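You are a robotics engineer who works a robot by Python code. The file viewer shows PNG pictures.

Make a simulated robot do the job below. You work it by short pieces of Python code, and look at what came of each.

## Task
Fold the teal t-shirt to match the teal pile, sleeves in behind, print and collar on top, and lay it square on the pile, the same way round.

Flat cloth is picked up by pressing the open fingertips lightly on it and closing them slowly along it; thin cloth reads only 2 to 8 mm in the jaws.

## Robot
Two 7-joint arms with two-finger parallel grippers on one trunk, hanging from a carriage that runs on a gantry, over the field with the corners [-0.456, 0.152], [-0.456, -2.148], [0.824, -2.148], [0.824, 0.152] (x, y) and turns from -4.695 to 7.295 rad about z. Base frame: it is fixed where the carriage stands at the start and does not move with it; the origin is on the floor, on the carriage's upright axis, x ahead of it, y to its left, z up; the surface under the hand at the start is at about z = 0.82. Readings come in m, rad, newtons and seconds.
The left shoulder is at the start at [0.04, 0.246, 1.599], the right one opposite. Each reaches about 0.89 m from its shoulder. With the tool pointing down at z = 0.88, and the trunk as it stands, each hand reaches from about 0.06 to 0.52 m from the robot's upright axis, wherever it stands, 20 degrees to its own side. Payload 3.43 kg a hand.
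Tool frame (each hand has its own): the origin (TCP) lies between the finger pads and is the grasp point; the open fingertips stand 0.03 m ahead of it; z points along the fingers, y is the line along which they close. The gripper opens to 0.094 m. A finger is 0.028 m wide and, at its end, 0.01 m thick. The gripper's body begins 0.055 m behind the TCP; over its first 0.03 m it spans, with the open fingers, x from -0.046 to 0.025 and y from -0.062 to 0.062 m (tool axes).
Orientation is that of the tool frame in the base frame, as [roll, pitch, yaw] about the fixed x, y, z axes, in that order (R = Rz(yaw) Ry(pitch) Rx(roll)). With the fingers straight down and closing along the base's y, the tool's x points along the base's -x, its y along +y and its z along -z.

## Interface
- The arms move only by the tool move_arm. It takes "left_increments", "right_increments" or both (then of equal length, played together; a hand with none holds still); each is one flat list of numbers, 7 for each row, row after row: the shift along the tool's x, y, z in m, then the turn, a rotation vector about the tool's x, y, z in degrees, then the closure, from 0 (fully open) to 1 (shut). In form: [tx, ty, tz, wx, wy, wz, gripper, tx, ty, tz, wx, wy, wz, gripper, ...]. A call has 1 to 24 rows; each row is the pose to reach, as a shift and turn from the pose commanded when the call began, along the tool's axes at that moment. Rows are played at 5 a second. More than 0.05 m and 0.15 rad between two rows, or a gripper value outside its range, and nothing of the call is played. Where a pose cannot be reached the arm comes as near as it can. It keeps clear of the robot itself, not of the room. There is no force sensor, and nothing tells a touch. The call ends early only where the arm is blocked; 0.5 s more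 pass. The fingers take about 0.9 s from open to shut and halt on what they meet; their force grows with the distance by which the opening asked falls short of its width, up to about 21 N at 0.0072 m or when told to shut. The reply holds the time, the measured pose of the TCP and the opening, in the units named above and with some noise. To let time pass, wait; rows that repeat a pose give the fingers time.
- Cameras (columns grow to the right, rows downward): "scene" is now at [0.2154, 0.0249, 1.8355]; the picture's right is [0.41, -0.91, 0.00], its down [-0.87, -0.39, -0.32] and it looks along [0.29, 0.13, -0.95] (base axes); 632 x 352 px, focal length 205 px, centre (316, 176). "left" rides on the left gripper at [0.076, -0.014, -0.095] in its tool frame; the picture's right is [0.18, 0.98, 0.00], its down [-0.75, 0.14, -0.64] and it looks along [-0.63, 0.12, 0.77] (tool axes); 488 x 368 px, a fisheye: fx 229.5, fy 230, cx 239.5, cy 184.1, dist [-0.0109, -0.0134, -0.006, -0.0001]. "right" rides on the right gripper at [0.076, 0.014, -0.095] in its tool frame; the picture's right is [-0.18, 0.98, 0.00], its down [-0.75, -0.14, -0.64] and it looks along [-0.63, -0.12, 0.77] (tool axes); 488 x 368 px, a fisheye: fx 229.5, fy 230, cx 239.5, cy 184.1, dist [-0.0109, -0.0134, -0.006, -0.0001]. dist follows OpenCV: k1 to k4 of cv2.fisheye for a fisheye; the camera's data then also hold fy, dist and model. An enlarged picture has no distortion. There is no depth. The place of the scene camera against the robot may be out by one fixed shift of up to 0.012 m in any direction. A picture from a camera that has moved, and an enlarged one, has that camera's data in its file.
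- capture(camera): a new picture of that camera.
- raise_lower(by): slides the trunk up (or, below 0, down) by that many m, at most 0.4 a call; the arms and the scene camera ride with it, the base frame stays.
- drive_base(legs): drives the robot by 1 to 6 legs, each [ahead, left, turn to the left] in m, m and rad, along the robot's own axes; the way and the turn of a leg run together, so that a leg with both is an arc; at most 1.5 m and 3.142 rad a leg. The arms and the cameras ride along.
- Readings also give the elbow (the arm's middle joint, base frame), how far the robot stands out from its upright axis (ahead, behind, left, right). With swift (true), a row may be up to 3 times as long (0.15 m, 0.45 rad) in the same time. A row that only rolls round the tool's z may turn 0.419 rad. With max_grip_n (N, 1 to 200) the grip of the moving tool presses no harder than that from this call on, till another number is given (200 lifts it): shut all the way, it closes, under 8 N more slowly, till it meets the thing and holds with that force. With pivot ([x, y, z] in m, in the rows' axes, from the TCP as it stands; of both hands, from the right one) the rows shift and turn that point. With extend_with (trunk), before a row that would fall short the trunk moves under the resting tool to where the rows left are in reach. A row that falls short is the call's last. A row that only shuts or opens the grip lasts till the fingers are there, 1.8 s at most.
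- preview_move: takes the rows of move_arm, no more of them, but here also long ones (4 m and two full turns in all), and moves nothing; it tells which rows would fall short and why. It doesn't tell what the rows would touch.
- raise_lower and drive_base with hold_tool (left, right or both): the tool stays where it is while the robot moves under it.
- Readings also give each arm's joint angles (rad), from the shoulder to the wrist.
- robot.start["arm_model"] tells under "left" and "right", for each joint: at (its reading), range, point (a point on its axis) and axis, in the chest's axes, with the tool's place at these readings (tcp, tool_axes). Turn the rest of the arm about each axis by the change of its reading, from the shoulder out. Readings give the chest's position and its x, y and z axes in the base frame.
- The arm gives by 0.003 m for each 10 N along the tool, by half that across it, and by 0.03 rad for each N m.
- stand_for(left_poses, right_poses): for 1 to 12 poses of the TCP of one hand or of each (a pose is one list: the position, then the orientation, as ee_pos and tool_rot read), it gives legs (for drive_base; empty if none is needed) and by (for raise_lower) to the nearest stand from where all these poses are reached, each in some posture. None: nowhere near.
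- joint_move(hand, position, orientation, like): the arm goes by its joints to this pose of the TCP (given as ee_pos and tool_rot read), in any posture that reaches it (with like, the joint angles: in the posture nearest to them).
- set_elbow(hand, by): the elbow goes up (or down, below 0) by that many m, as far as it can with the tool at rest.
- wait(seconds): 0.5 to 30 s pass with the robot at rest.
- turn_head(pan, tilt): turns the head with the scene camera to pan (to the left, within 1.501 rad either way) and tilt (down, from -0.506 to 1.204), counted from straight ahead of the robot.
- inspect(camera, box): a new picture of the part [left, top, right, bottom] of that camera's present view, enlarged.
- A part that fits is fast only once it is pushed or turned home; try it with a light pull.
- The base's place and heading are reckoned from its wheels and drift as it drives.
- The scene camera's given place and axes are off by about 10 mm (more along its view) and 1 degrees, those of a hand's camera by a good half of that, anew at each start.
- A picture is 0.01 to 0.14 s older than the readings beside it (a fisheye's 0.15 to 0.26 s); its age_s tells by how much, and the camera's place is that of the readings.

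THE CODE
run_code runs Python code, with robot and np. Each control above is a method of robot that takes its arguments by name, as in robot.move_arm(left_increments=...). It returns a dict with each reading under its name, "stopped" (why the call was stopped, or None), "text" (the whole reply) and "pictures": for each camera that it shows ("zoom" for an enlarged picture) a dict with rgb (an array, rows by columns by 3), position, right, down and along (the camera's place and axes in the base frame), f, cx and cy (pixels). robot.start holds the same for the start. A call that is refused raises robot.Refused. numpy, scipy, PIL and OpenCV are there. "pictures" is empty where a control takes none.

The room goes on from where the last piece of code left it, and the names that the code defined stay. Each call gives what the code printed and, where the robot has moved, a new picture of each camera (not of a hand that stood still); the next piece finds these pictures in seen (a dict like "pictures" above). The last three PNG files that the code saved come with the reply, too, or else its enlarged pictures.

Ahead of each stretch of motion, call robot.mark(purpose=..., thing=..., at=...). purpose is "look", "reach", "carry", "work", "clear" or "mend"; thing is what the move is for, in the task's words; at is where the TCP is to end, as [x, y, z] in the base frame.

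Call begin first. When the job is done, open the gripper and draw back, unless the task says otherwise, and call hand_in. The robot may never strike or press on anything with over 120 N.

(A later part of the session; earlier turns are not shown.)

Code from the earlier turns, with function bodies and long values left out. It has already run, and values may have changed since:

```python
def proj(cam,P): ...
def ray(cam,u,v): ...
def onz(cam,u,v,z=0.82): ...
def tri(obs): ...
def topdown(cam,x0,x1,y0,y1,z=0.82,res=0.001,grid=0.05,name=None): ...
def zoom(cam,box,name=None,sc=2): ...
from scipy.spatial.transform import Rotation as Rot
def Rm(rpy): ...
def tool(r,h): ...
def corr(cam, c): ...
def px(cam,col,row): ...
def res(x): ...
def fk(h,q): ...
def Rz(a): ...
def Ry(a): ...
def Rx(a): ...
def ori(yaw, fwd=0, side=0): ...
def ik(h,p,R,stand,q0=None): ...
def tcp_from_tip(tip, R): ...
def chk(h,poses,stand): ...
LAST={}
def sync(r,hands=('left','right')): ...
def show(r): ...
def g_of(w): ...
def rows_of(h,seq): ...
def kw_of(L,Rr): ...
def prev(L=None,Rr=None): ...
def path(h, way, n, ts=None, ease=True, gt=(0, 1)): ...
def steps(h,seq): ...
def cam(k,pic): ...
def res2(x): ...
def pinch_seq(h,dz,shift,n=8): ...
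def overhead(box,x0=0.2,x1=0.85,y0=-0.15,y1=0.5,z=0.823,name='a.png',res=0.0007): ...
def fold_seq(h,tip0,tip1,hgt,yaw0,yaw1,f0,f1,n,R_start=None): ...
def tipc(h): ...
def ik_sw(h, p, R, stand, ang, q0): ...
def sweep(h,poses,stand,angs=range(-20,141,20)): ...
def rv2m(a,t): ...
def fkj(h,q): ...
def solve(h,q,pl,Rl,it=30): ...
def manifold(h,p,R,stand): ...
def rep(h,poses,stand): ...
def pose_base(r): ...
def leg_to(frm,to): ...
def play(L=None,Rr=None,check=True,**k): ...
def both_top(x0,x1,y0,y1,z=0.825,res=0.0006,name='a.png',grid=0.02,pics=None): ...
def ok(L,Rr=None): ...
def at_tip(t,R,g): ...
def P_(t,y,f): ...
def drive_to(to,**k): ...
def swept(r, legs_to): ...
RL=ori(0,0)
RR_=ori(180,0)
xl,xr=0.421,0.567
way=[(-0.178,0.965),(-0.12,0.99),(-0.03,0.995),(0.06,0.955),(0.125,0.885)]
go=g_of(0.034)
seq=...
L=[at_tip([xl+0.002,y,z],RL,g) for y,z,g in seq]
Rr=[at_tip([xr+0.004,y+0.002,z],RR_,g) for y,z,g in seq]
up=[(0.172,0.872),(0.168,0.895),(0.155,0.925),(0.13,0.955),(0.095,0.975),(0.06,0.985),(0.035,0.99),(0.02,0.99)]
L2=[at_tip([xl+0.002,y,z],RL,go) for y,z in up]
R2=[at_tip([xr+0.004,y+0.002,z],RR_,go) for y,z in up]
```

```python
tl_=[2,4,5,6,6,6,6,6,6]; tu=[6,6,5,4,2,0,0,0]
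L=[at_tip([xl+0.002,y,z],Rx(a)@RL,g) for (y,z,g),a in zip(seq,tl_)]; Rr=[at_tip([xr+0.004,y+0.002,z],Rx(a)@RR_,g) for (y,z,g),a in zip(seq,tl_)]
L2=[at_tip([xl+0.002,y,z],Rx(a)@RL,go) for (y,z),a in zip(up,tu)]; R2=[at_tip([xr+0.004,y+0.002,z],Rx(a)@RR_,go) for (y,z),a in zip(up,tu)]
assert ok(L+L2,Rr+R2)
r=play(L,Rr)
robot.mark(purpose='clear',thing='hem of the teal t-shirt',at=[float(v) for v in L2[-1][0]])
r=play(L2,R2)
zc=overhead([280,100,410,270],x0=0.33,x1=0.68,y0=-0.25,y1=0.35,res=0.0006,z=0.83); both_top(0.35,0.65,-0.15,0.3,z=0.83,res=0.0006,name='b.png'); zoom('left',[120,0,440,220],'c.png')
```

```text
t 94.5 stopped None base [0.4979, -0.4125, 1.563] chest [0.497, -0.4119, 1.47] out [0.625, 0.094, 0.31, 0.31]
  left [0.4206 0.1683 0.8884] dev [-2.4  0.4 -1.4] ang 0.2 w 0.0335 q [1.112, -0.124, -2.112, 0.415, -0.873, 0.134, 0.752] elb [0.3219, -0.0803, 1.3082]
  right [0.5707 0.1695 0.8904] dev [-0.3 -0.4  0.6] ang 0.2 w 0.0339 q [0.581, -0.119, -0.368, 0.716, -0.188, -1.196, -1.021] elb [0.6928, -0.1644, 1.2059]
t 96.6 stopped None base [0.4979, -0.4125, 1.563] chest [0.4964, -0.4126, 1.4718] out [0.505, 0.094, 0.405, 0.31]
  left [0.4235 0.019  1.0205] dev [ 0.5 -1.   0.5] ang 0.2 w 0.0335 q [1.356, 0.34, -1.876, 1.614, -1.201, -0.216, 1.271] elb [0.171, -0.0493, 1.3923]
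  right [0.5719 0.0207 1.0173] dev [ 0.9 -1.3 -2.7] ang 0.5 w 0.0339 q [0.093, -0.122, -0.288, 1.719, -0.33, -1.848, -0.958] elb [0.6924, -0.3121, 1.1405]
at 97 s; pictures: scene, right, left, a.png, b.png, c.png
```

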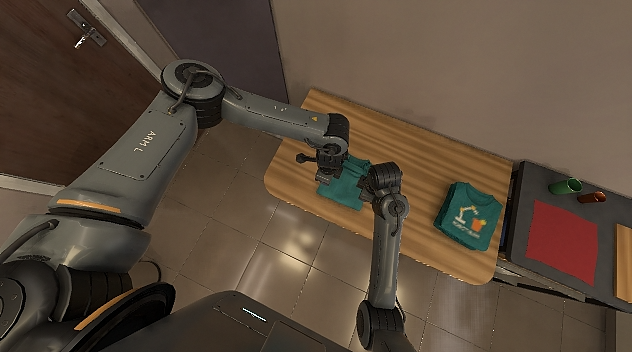

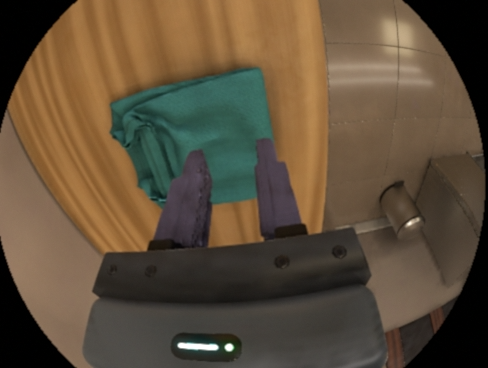

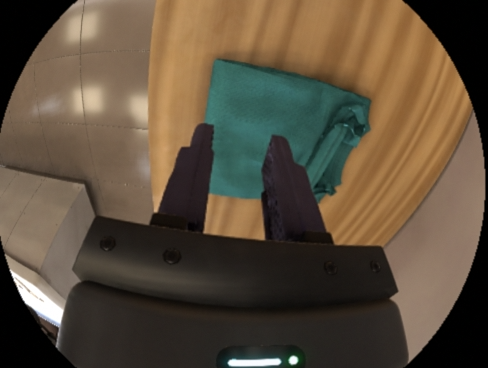

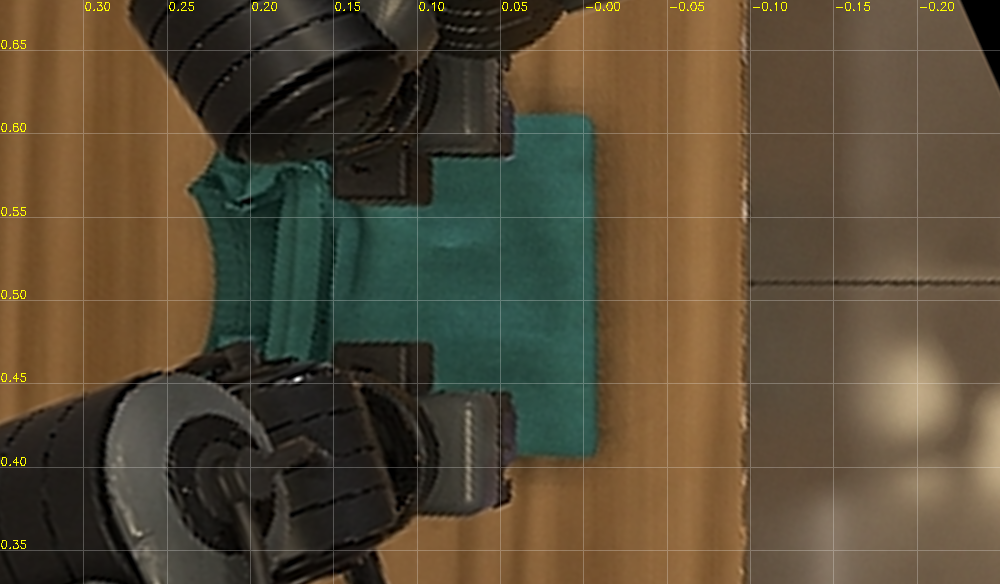

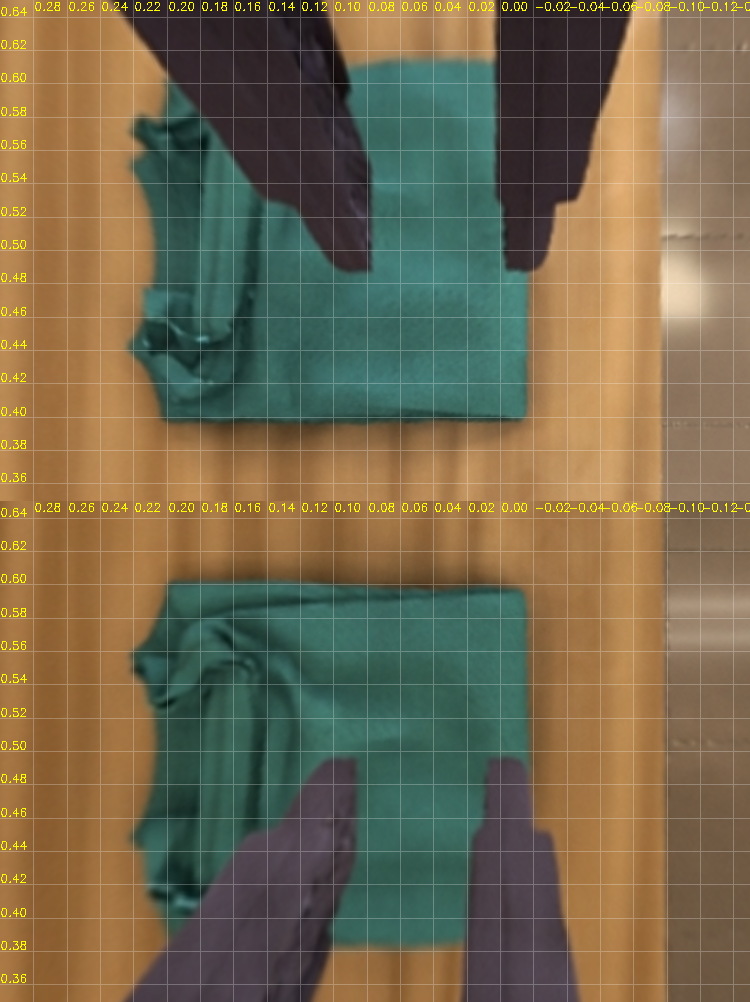

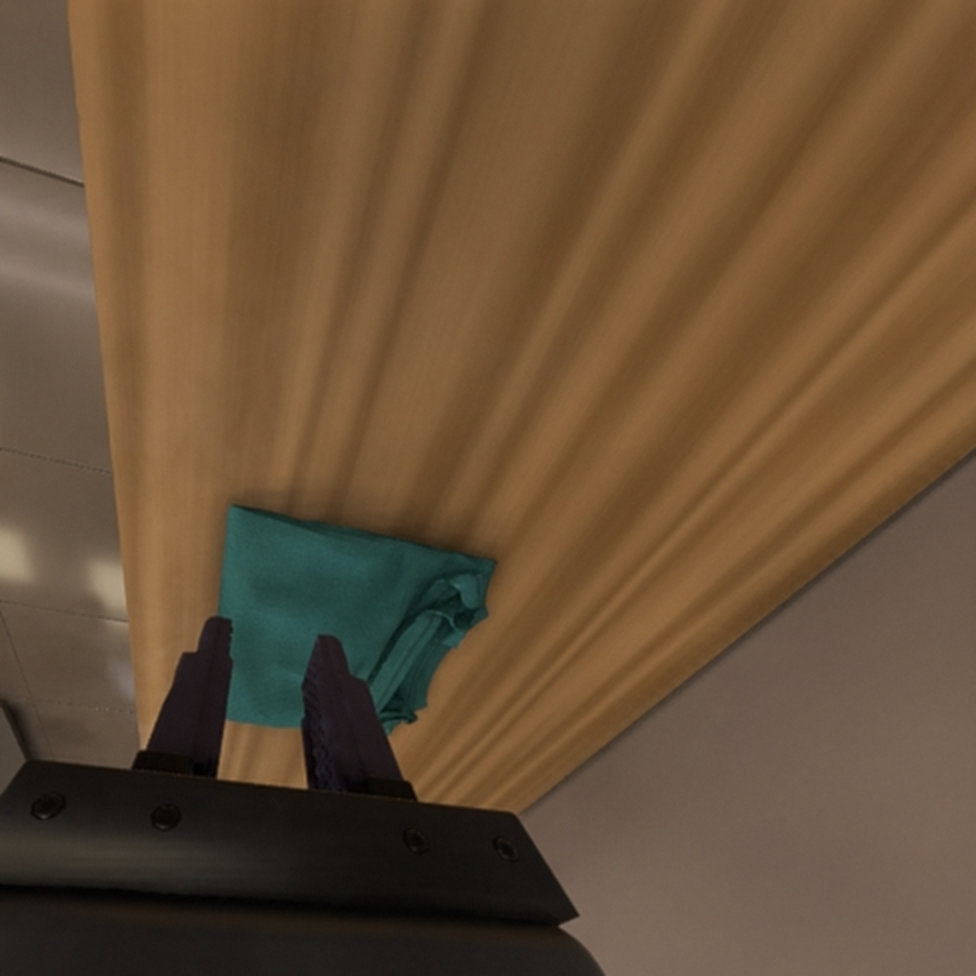

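```python
def rpy(R): return [float(v) for v in Rot.from_matrix(R).as_euler('xyz')]
RLp=ori(180,0); RRp=ori(0,0)
st=(0.499,0.148,-90,1.60)
pl=[at_tip([0.575,0.0,0.83],RLp,0)[:2],at_tip([0.575,-0.08,0.97],RLp,0)[:2],at_tip([0.575,-0.25,1.15],Rx(-30)@RLp,0)[:2]]
pr=[at_tip([0.423,0.0,0.83],RRp,0)[:2],at_tip([0.423,-0.08,0.97],RRp,0)[:2],at_tip([0.423,-0.25,1.15],Rx(-30)@RRp,0)[:2]]
rep('left',pl,st); rep('right',pr,st)
r_=robot.stand_for(left_poses=[list(map(float,p))+rpy(R) for p,R in pl],right_poses=[list(map(float,p))+rpy(R) for p,R in pr]); print(r_['text'])
swept(LAST['r'],[[0.499,0.148,-90]])
```

```text
left [0.57 0.   0.86] best margin 0.79 q [ 0.15  0.39 -1.43  1.33 -0.34 -0.94  0.15] elbow [0.85 0.06 1.28] y range -0.12..0.24 q3 -2.6..-0.1
left [ 0.57 -0.08  1.  ] best margin 0.62 q [-0.16  0.31 -0.68  1.76 -0.81 -1.38 -0.04] elbow [0.83 0.14 1.27] y range -0.21..0.22 q3 -0.4..-2.5
left [ 0.57 -0.24  1.18] best margin 0.44 q [ 0.4   0.51 -1.38  2.07  1.01 -1.53 -1.18] elbow [ 0.88 -0.02  1.32] y range -0.04..0.03 q3 -1.5..-0.6
right [0.42 0.   0.86] best margin 0.79 q [ 0.14  0.39 -1.42  1.33 -0.34 -0.94  0.13] elbow [0.15 0.06 1.28] y range -0.12..0.24 q3 -2.5..-0.1
right [ 0.42 -0.08  1.  ] best margin 0.62 q [-0.15  0.31 -0.69  1.76 -0.82 -1.38 -0.03] elbow [0.17 0.13 1.27] y range -0.21..0.22 q3 -2.5..-0.4
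right [ 0.42 -0.24  1.18] best margin 0.44 q [ 0.4   0.51 -1.38  2.07  1.02 -1.53 -1.19] elbow [ 0.12 -0.02  1.32] y range -0.04..0.03 q3 -1.5..-0.6
legs: [[-0.075, -0.075, 0.0], [0.0, 0.0, 0.262]]
by: -0.4
leg [ 0.001  0.879 -3.136] end [  0.499    0.1486 -90.    ]
max y [0.21 0.21 0.04 0.04 0.11 0.05 0.01 0.01] 
max x [0.75 0.84 0.67 0.67 0.7  0.66 0.67 0.67] 
min y [-0.33 -0.21 -0.28 -0.28 -0.48 -0.4  -0.3  -0.3 ] 
min x [0.15 0.18 0.45 0.45 0.15 0.23 0.43 0.43] 
z [1.47 1.39 1.21 1.02 1.47 1.14 1.21 1.02]
at 97 s; pictures: scene
```

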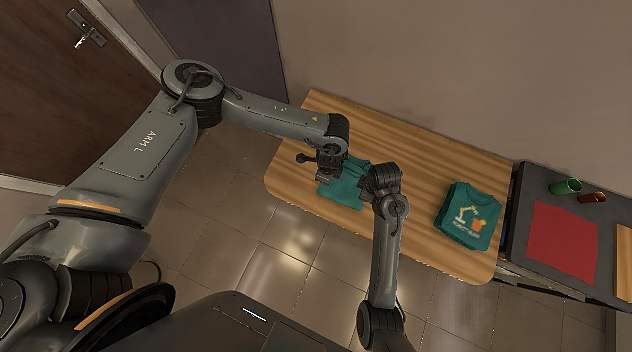

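```python
robot.mark(purpose='reach',thing='fold end of the folded teal t-shirt',at=[0.575,0.0,0.862])
r=robot.raise_lower(by=0.135,hold_tool='both'); sync(r); show(r)
assert not r['stopped']
r=drive_to([0.499,0.146,-89.5])
```

```text
t 99.1 stopped None base [0.4979, -0.4125, 1.563] chest [0.4972, -0.4124, 1.6045] out [0.509, 0.094, 0.373, 0.308]
  left [0.4224 0.0184 1.0198] dev [0. 0. 0.] ang 0.0 w 0.0335 q [1.145, 0.215, -2.004, 1.251, -0.949, -0.237, 1.058] elb [0.2098, -0.069, 1.4534]
  right [0.5724 0.0218 1.0172] dev [0. 0. 0.] ang 0.0 w 0.0339 q [0.129, -0.03, -0.391, 1.351, -0.241, -1.473, -0.944] elb [0.7235, -0.3006, 1.2716]
t 106.5 stopped None base [0.4798, 0.1464, -1.494] chest [0.4796, 0.1459, 1.6043] out [0.509, 0.094, 0.373, 0.308]
  left [ 0.5891 -0.2777  1.0199] dev [0. 0. 0.] ang 0.0 w 0.0335 q [1.147, 0.216, -2.004, 1.253, -0.951, -0.237, 1.059] elb [0.798, -0.1735, 1.4558]
  right [ 0.4395 -0.2918  1.0188] dev [0. 0. 0.] ang 0.0 w 0.0339 q [0.127, -0.028, -0.391, 1.353, -0.241, -1.473, -0.944] elb [0.2673, 0.0205, 1.273]
[  0.4796   0.1459 -85.7217   1.6043]
at 106 s; pictures: scene, right, left
```

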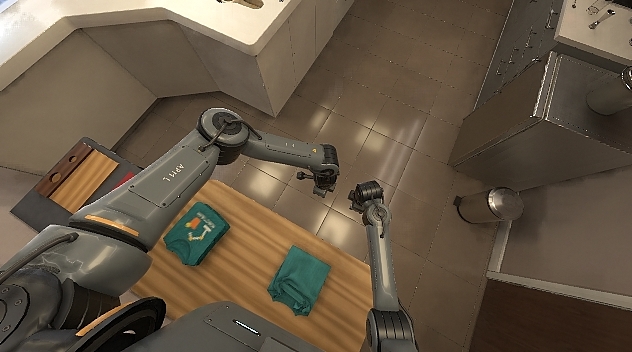

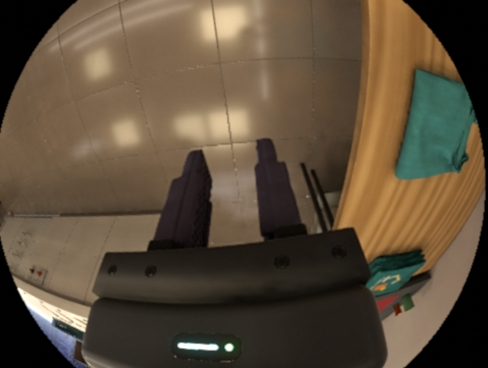

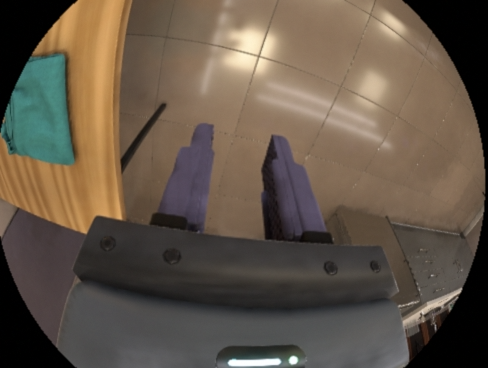

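```python
zc=overhead([255,235,345,325],x0=0.35,x1=0.65,y0=-0.13,y1=0.27,res=0.0004,z=0.832)
zoom('scene',[255,235,345,325],'b.png')
zp3=zoom('scene',[155,192,240,275]); topdown(cam('scene',zp3),0.86,1.2,-0.02,0.34,z=0.872,res=0.0005,grid=0.02,name='c.png')
```

```text
at 106 s; pictures: a.png, b.png, c.png
```

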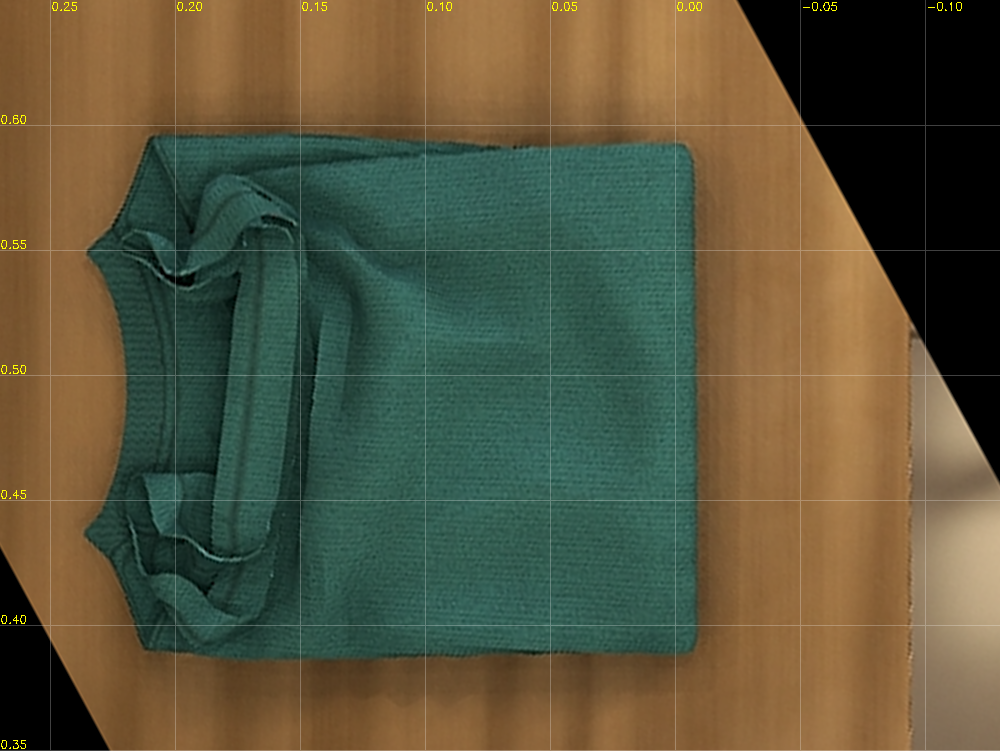

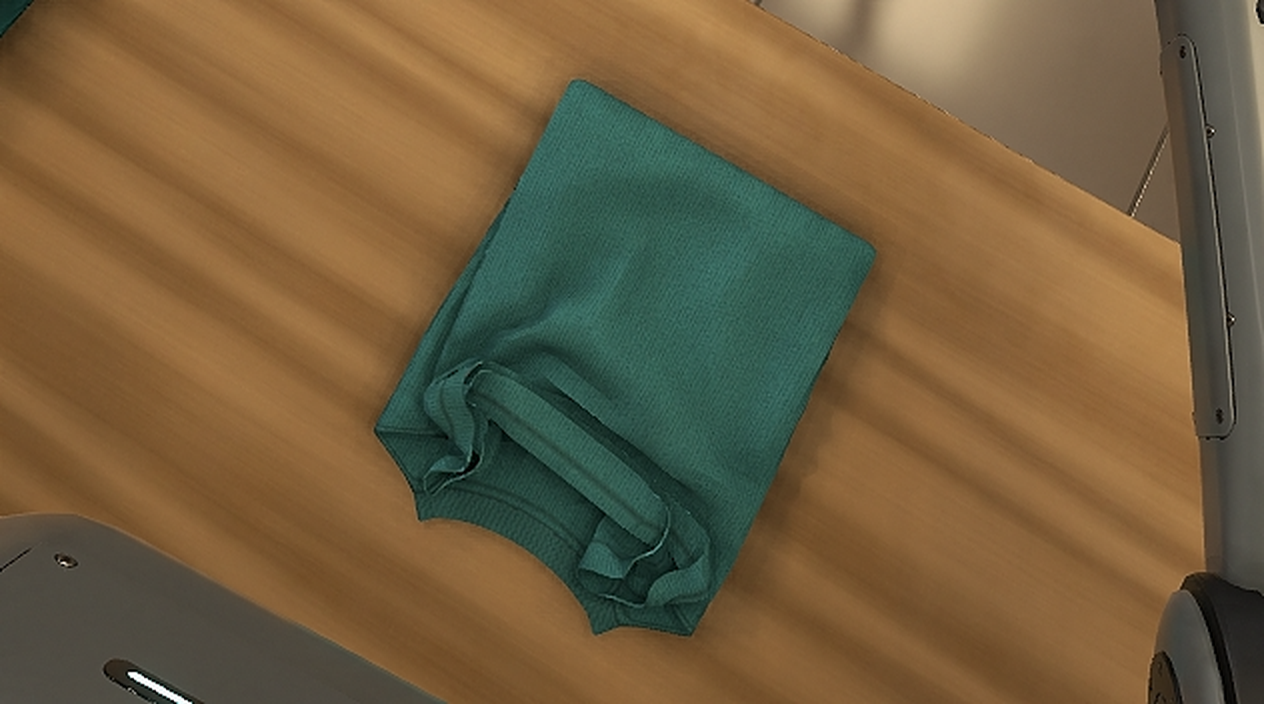

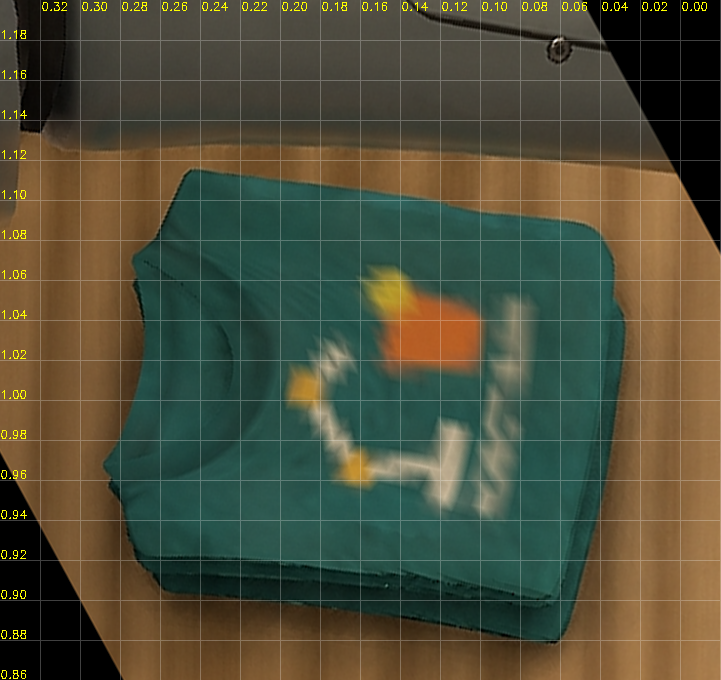

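```python
gF=g_of(0.034); xl,xr=0.572,0.414
aL=path('left',[at_tip([xl+0.002,-0.04,0.915],RLp,gF),at_tip([xl,0.004,0.872],RLp,gF)],11)
aR=path('right',[at_tip([xr+0.002,-0.04,0.915],RRp,gF),at_tip([xr,0.004,0.872],RRp,gF)],11)
rest=[(0.004,0.83,0),(-0.01,0.88,0),(-0.05,0.96,0),(-0.11,1.04,5),(-0.2,1.10,20),(-0.3,1.13,40),(-0.38,1.14,55)]
fL=[at_tip([xl,y,z],Rx(-a)@RLp,1) for y,z,a in rest]; fR=[at_tip([xr,y,z],Rx(-a)@RRp,1) for y,z,a in rest]
prev(aL+fL,aR+fR); print(steps('left',aL))
```

```text
every row is in reach
(np.float64(0.03550118636151027), 0.011555690040259834)
at 106 s; pictures: scene
```

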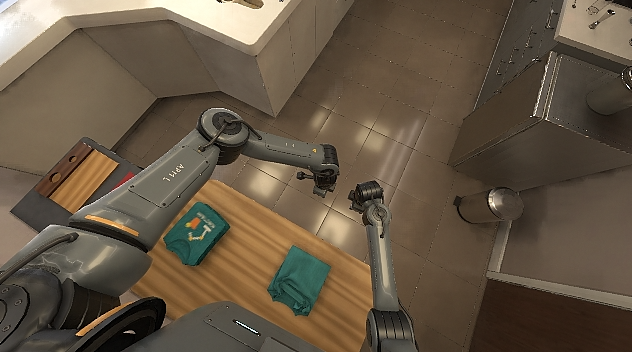

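```python
zA={h:zoom(h,[0,20,160,200] if h=='left' else [340,30,488,210]) for h in('left','right')}
r=play(aL,aR)
both_top(0.36,0.62,-0.08,0.16,z=0.835,res=0.0005,name='a.png'); zB={'left':zoom('left',[130,30,370,210],'b.png'),'right':zoom('right',[110,40,350,220],'c.png')}
```

```text
t 109.2 stopped None base [0.4796, 0.1464, -1.494] chest [0.4796, 0.1459, 1.6042] out [0.324, 0.115, 0.39, 0.414]
  left [0.571  0.0043 0.9017] dev [-1.   0.3 -0.3] ang 0.4 w 0.0335 q [0.716, 0.262, -2.19, 1.489, -0.614, -0.752, 1.045] elb [0.8037, -0.0744, 1.3417]
  right [0.4141 0.0063 0.9024] dev [0.1 2.3 0.4] ang 0.4 w 0.0339 q [-0.295, 0.33, -0.935, 1.539, 0.11, -1.094, -0.623] elb [0.1455, 0.1587, 1.2829]
at 109 s; pictures: scene, right, left, a.png, b.png, c.png
```

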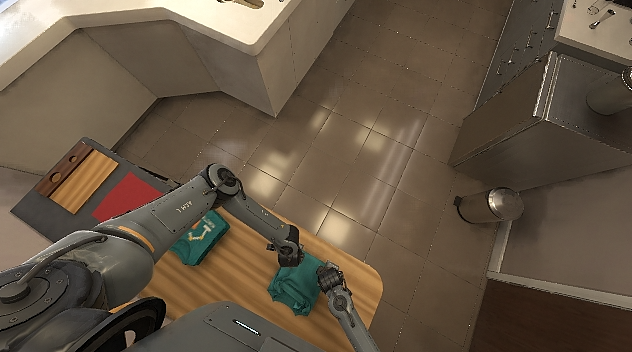

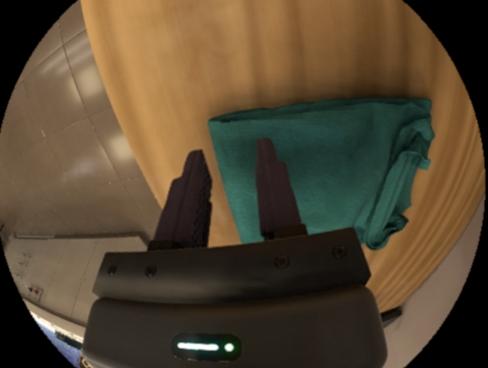

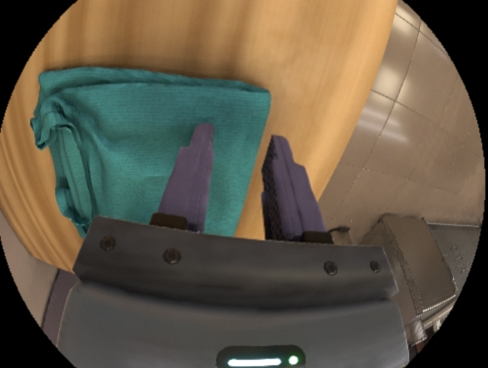

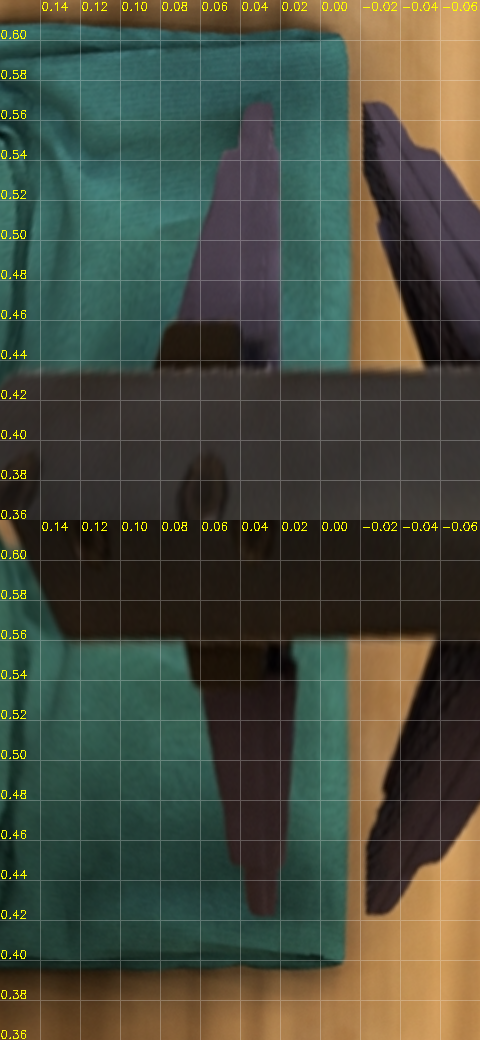

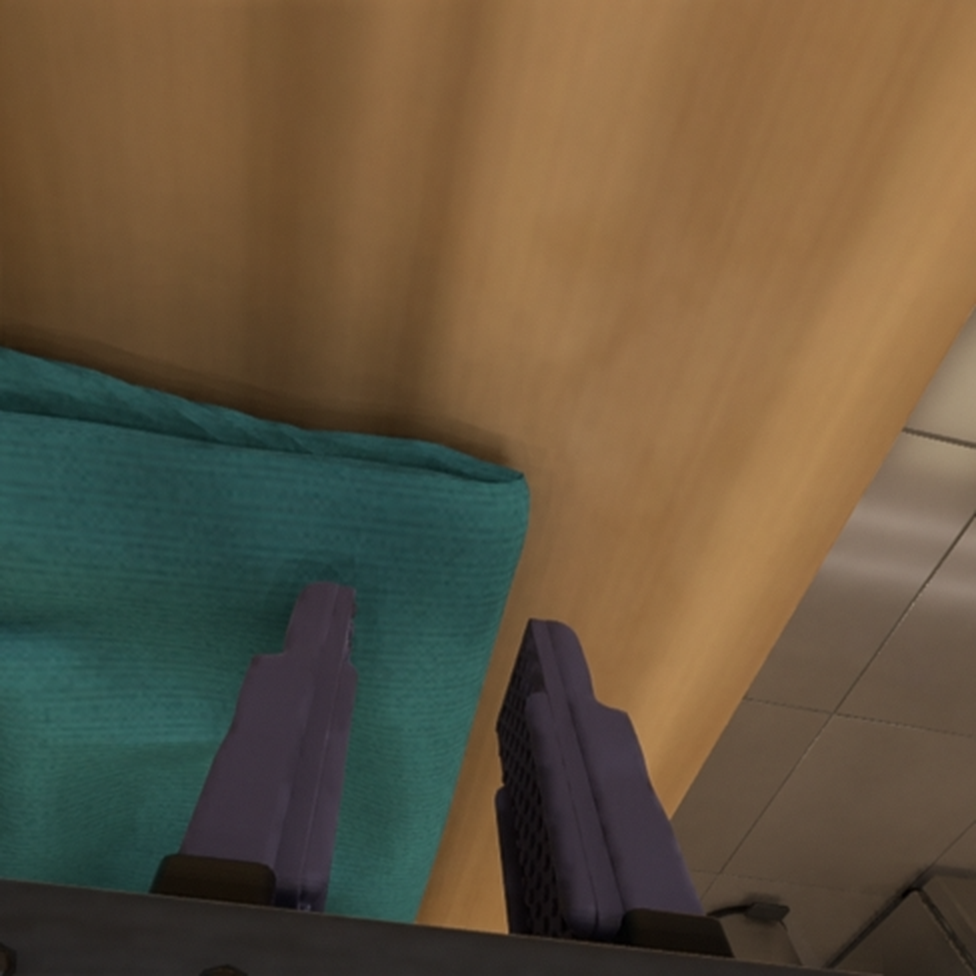

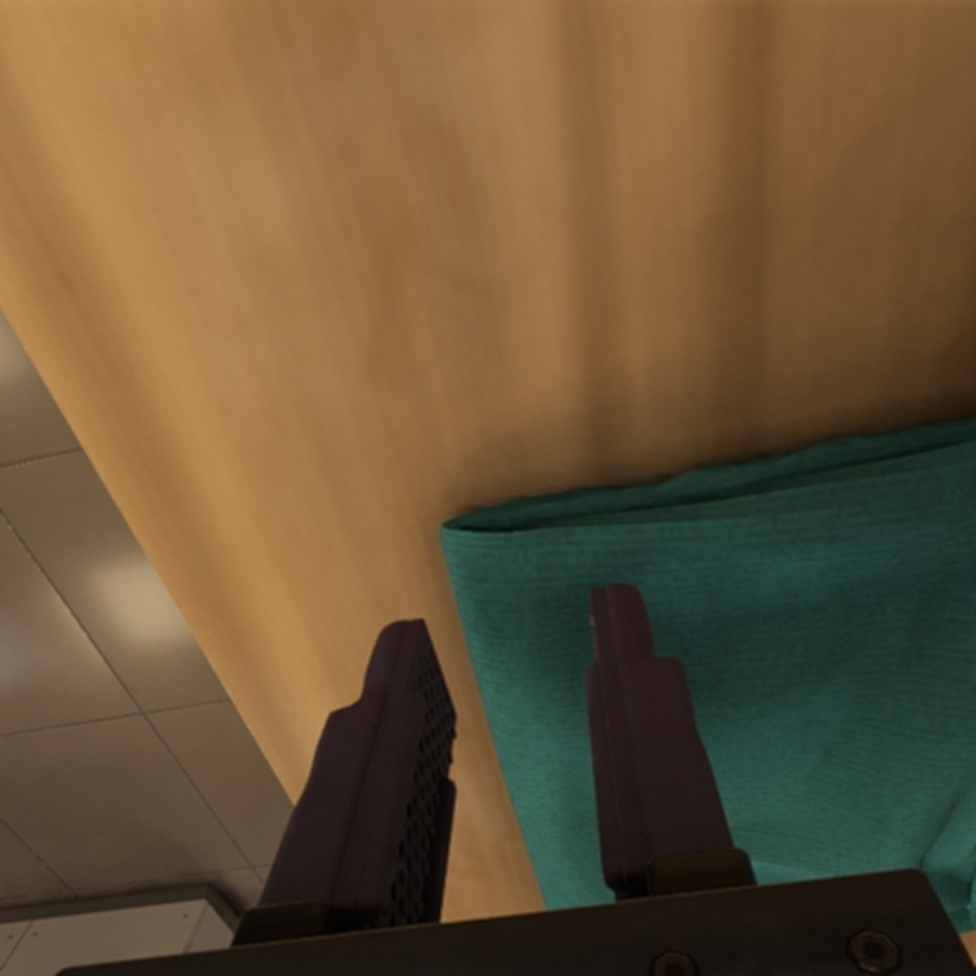

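```python
xl,xr=0.580,0.420
r=play(path('left',[at_tip([xl,0.0075,0.8325],RLp,gF)],5),path('right',[at_tip([xr,0.0065,0.8325],RRp,gF)],5))
zoom('left',[150,60,330,195],'b.png'); zoom('right',[140,70,320,205],'c.png')
```

```text
t 110.6 stopped None base [0.4796, 0.1464, -1.494] chest [0.4794, 0.1459, 1.6041] out [0.302, 0.103, 0.388, 0.391]
  left [0.579  0.0086 0.8634] dev [-1.   1.1  0.9] ang 0.3 w 0.0336 q [0.632, 0.25, -2.182, 1.33, -0.503, -0.695, 0.909] elb [0.7987, -0.0536, 1.3249]
  right [0.4197 0.007  0.8622] dev [-0.3  0.5 -0.3] ang 0.5 w 0.0338 q [-0.25, 0.258, -0.942, 1.346, 0.099, -0.984, -0.618] elb [0.1727, 0.1483, 1.2757]
at 111 s; pictures: scene, right, left, b.png, c.png
```

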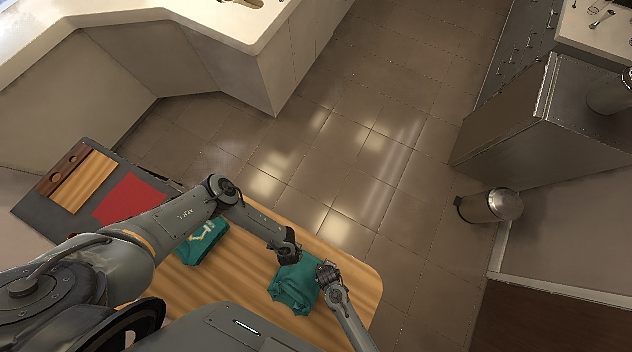

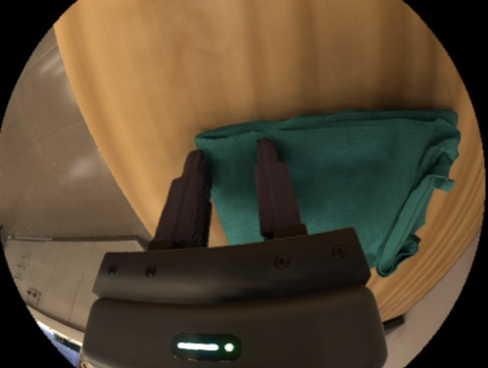

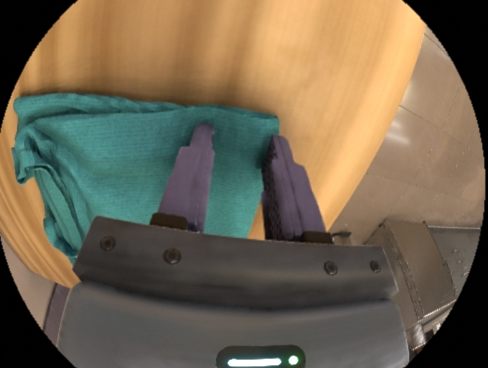

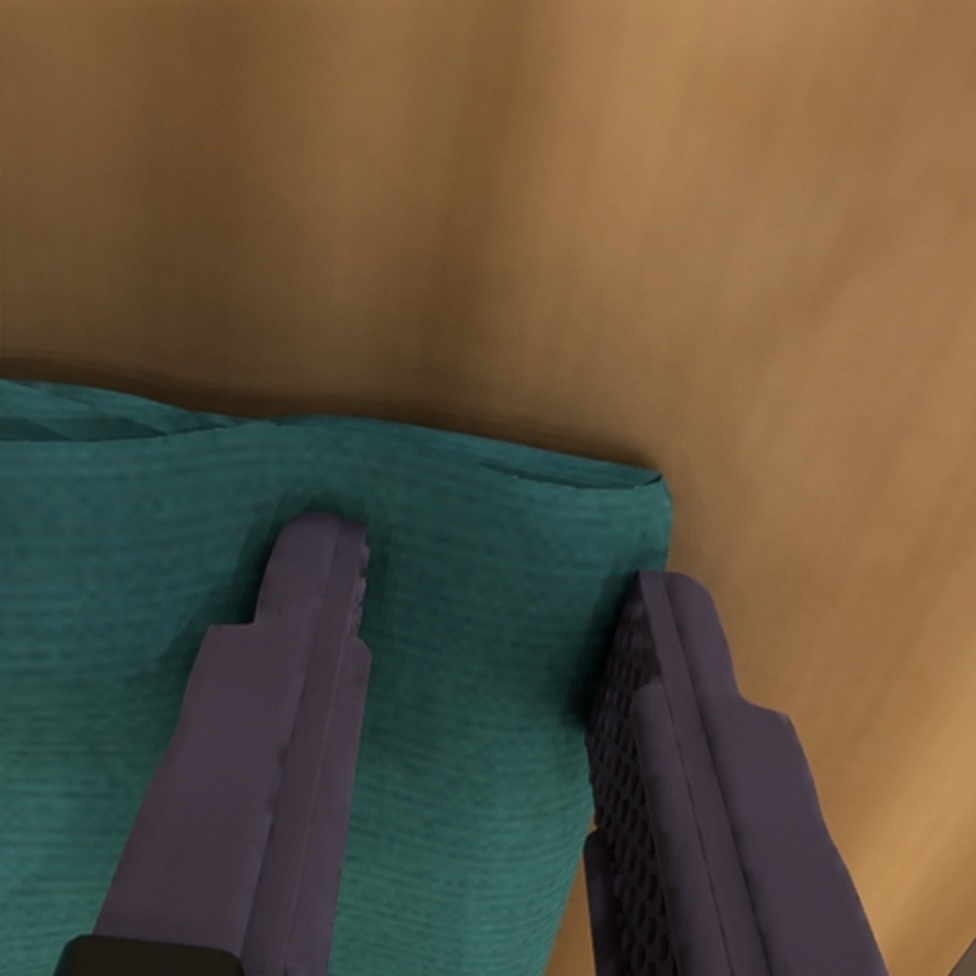

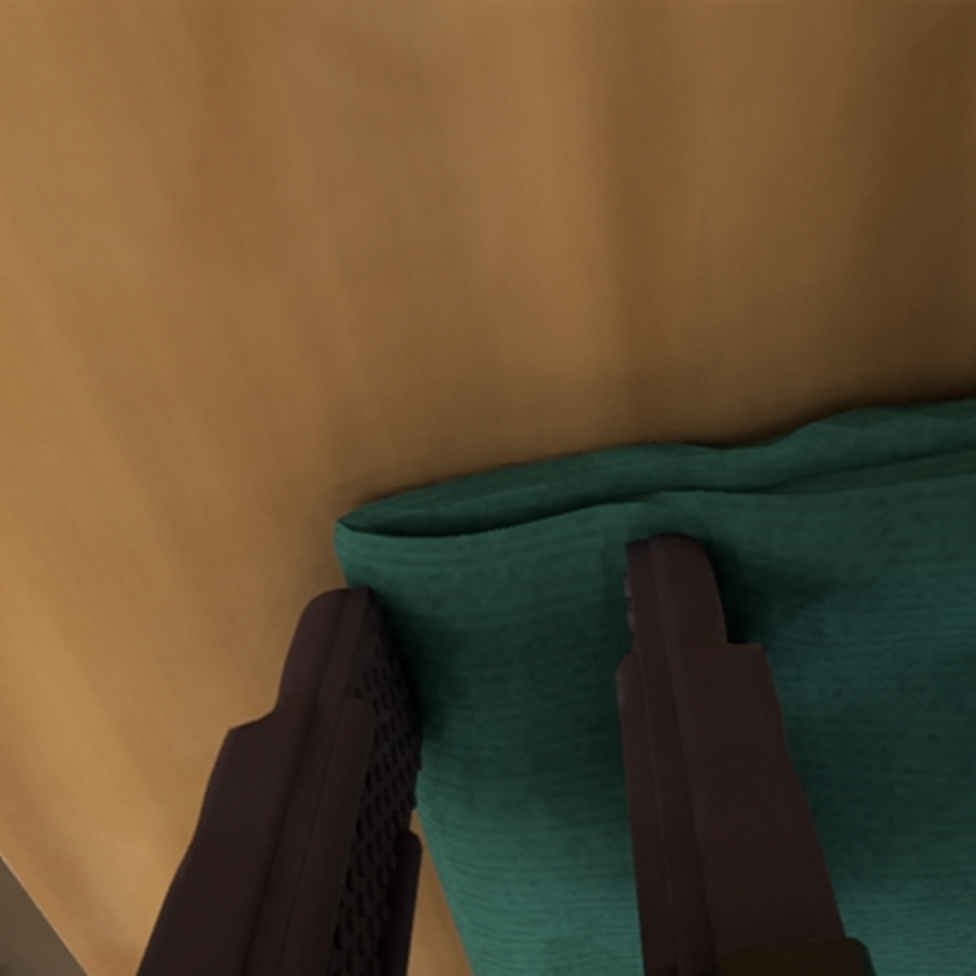

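```python
r=play(pinch_seq('left',-0.001,[0,-0.011,0],n=6),pinch_seq('right',-0.0005,[0,-0.011,0],n=6))
zoom('left',[150,60,330,195],'b.png'); zoom('right',[140,70,320,205],'c.png'); zoom('scene',[255,235,345,325],'a.png')
```

```text
t 117.3 stopped None base [0.4796, 0.1464, -1.494] chest [0.4795, 0.146, 1.6041] out [0.305, 0.099, 0.387, 0.388]
  left [ 0.5796 -0.0008  0.8632] dev [-0.4  2.7  1.7] ang 0.4 w 0.0071 q [0.641, 0.248, -2.168, 1.318, -0.517, -0.675, 0.904] elb [0.8004, -0.0536, 1.3252]
  right [ 0.4214 -0.004   0.8611] dev [ 1.4  0.5 -0.9] ang 0.4 w 0.0064 q [-0.237, 0.246, -0.918, 1.333, 0.075, -0.99, -0.614] elb [0.1722, 0.1421, 1.2744]
at 117 s; pictures: scene, right, left, b.png, c.png, a.png
```

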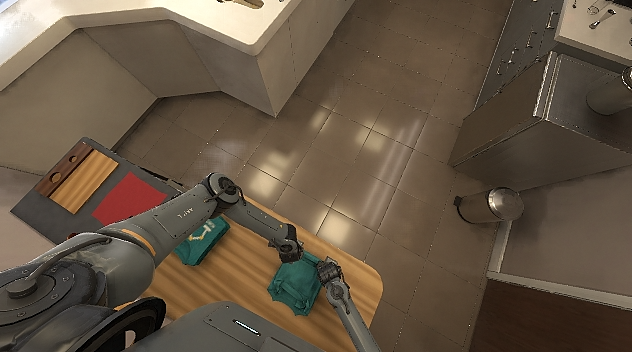

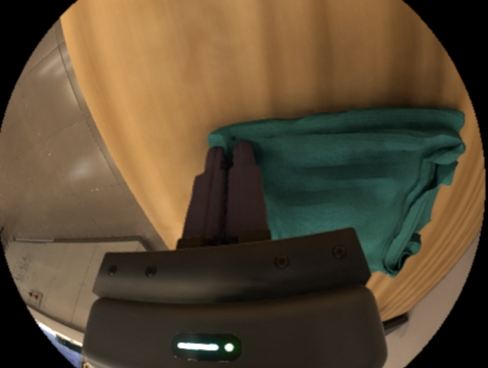

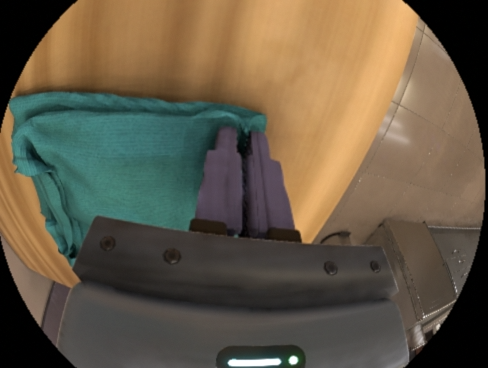

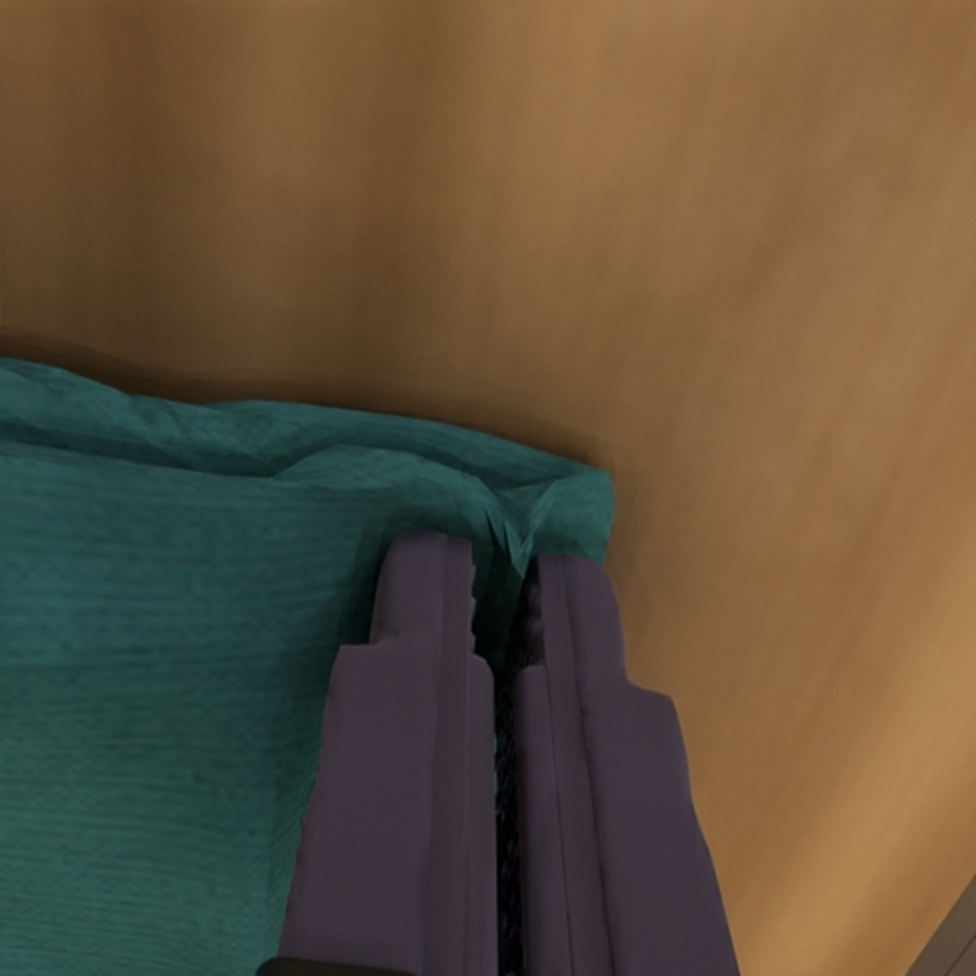

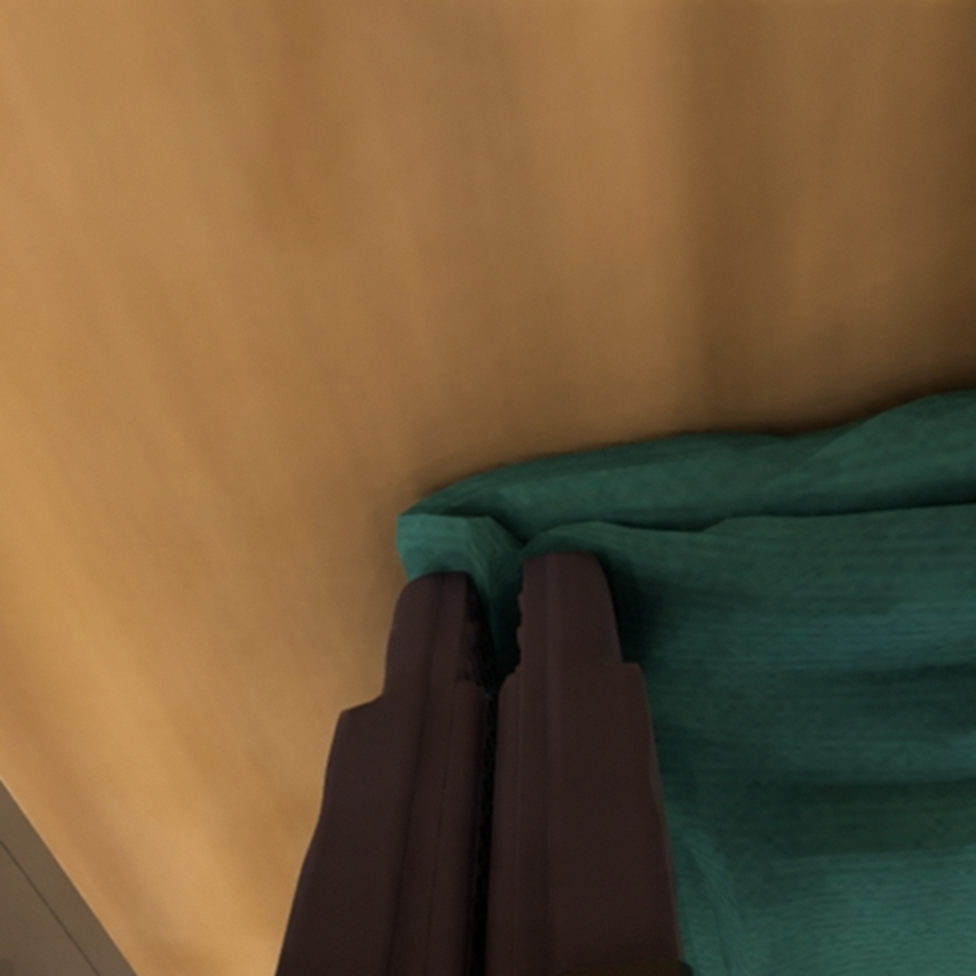

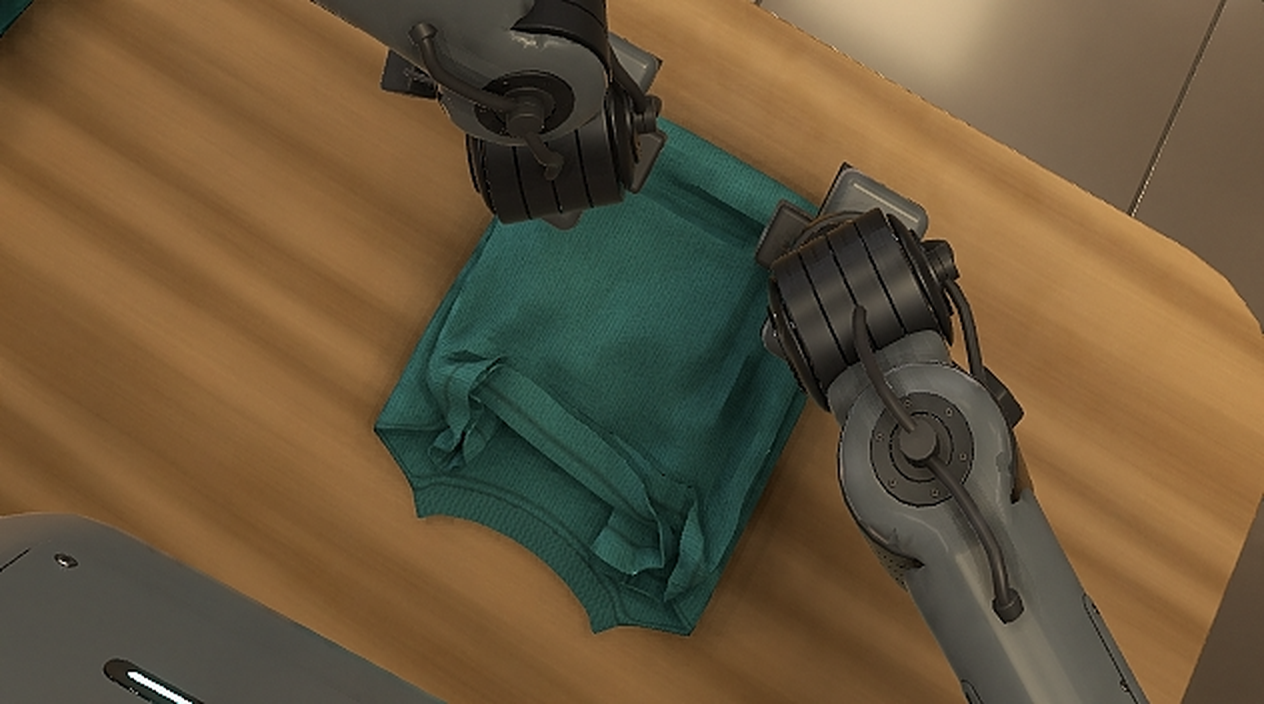

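```python
for ye in (-0.05,-0.07,-0.09,-0.12):
    way=[(-0.004,0.87),(-0.015,0.96),(ye*0.6,1.05),(ye,1.125)]
    L=path('left',[at_tip([xl+0.001,y,z],RLp,1.0) for y,z in way],16); Rr=path('right',[at_tip([xr-0.001,y,z],RRp,1.0) for y,z in way],16)
    if ok(L,Rr): break
print(ye)
robot.mark(purpose='carry',thing='folded teal t-shirt to the teal pile',at=[0.935,0.04,0.90])
r=play(L,Rr)
zoom('left',[100,20,400,240],'b.png'); zoom('right',[90,30,390,250],'c.png'); zoom('scene',[235,200,375,325],'a.png')
```

```text
-0.05
t 121.0 stopped None base [0.4796, 0.1464, -1.494] chest [0.4798, 0.1474, 1.6023] out [0.437, 0.108, 0.395, 0.432]
  left [ 0.5817 -0.0489  1.1543] dev [ 0.7  1.1 -0.7] ang 0.3 w 0.0051 q [1.295, 0.29, -2.072, 2.246, -1.267, -0.565, 1.866] elb [0.8222, -0.1847, 1.4982]
  right [ 0.42   -0.0496  1.1528] dev [ 1.   0.4 -2.2] ang 0.4 w 0.0055 q [-0.295, 0.396, -0.848, 2.295, 0.119, -1.803, -0.693] elb [0.1226, 0.1532, 1.2874]
at 122 s; pictures: scene, right, left, b.png, c.png, a.png
```

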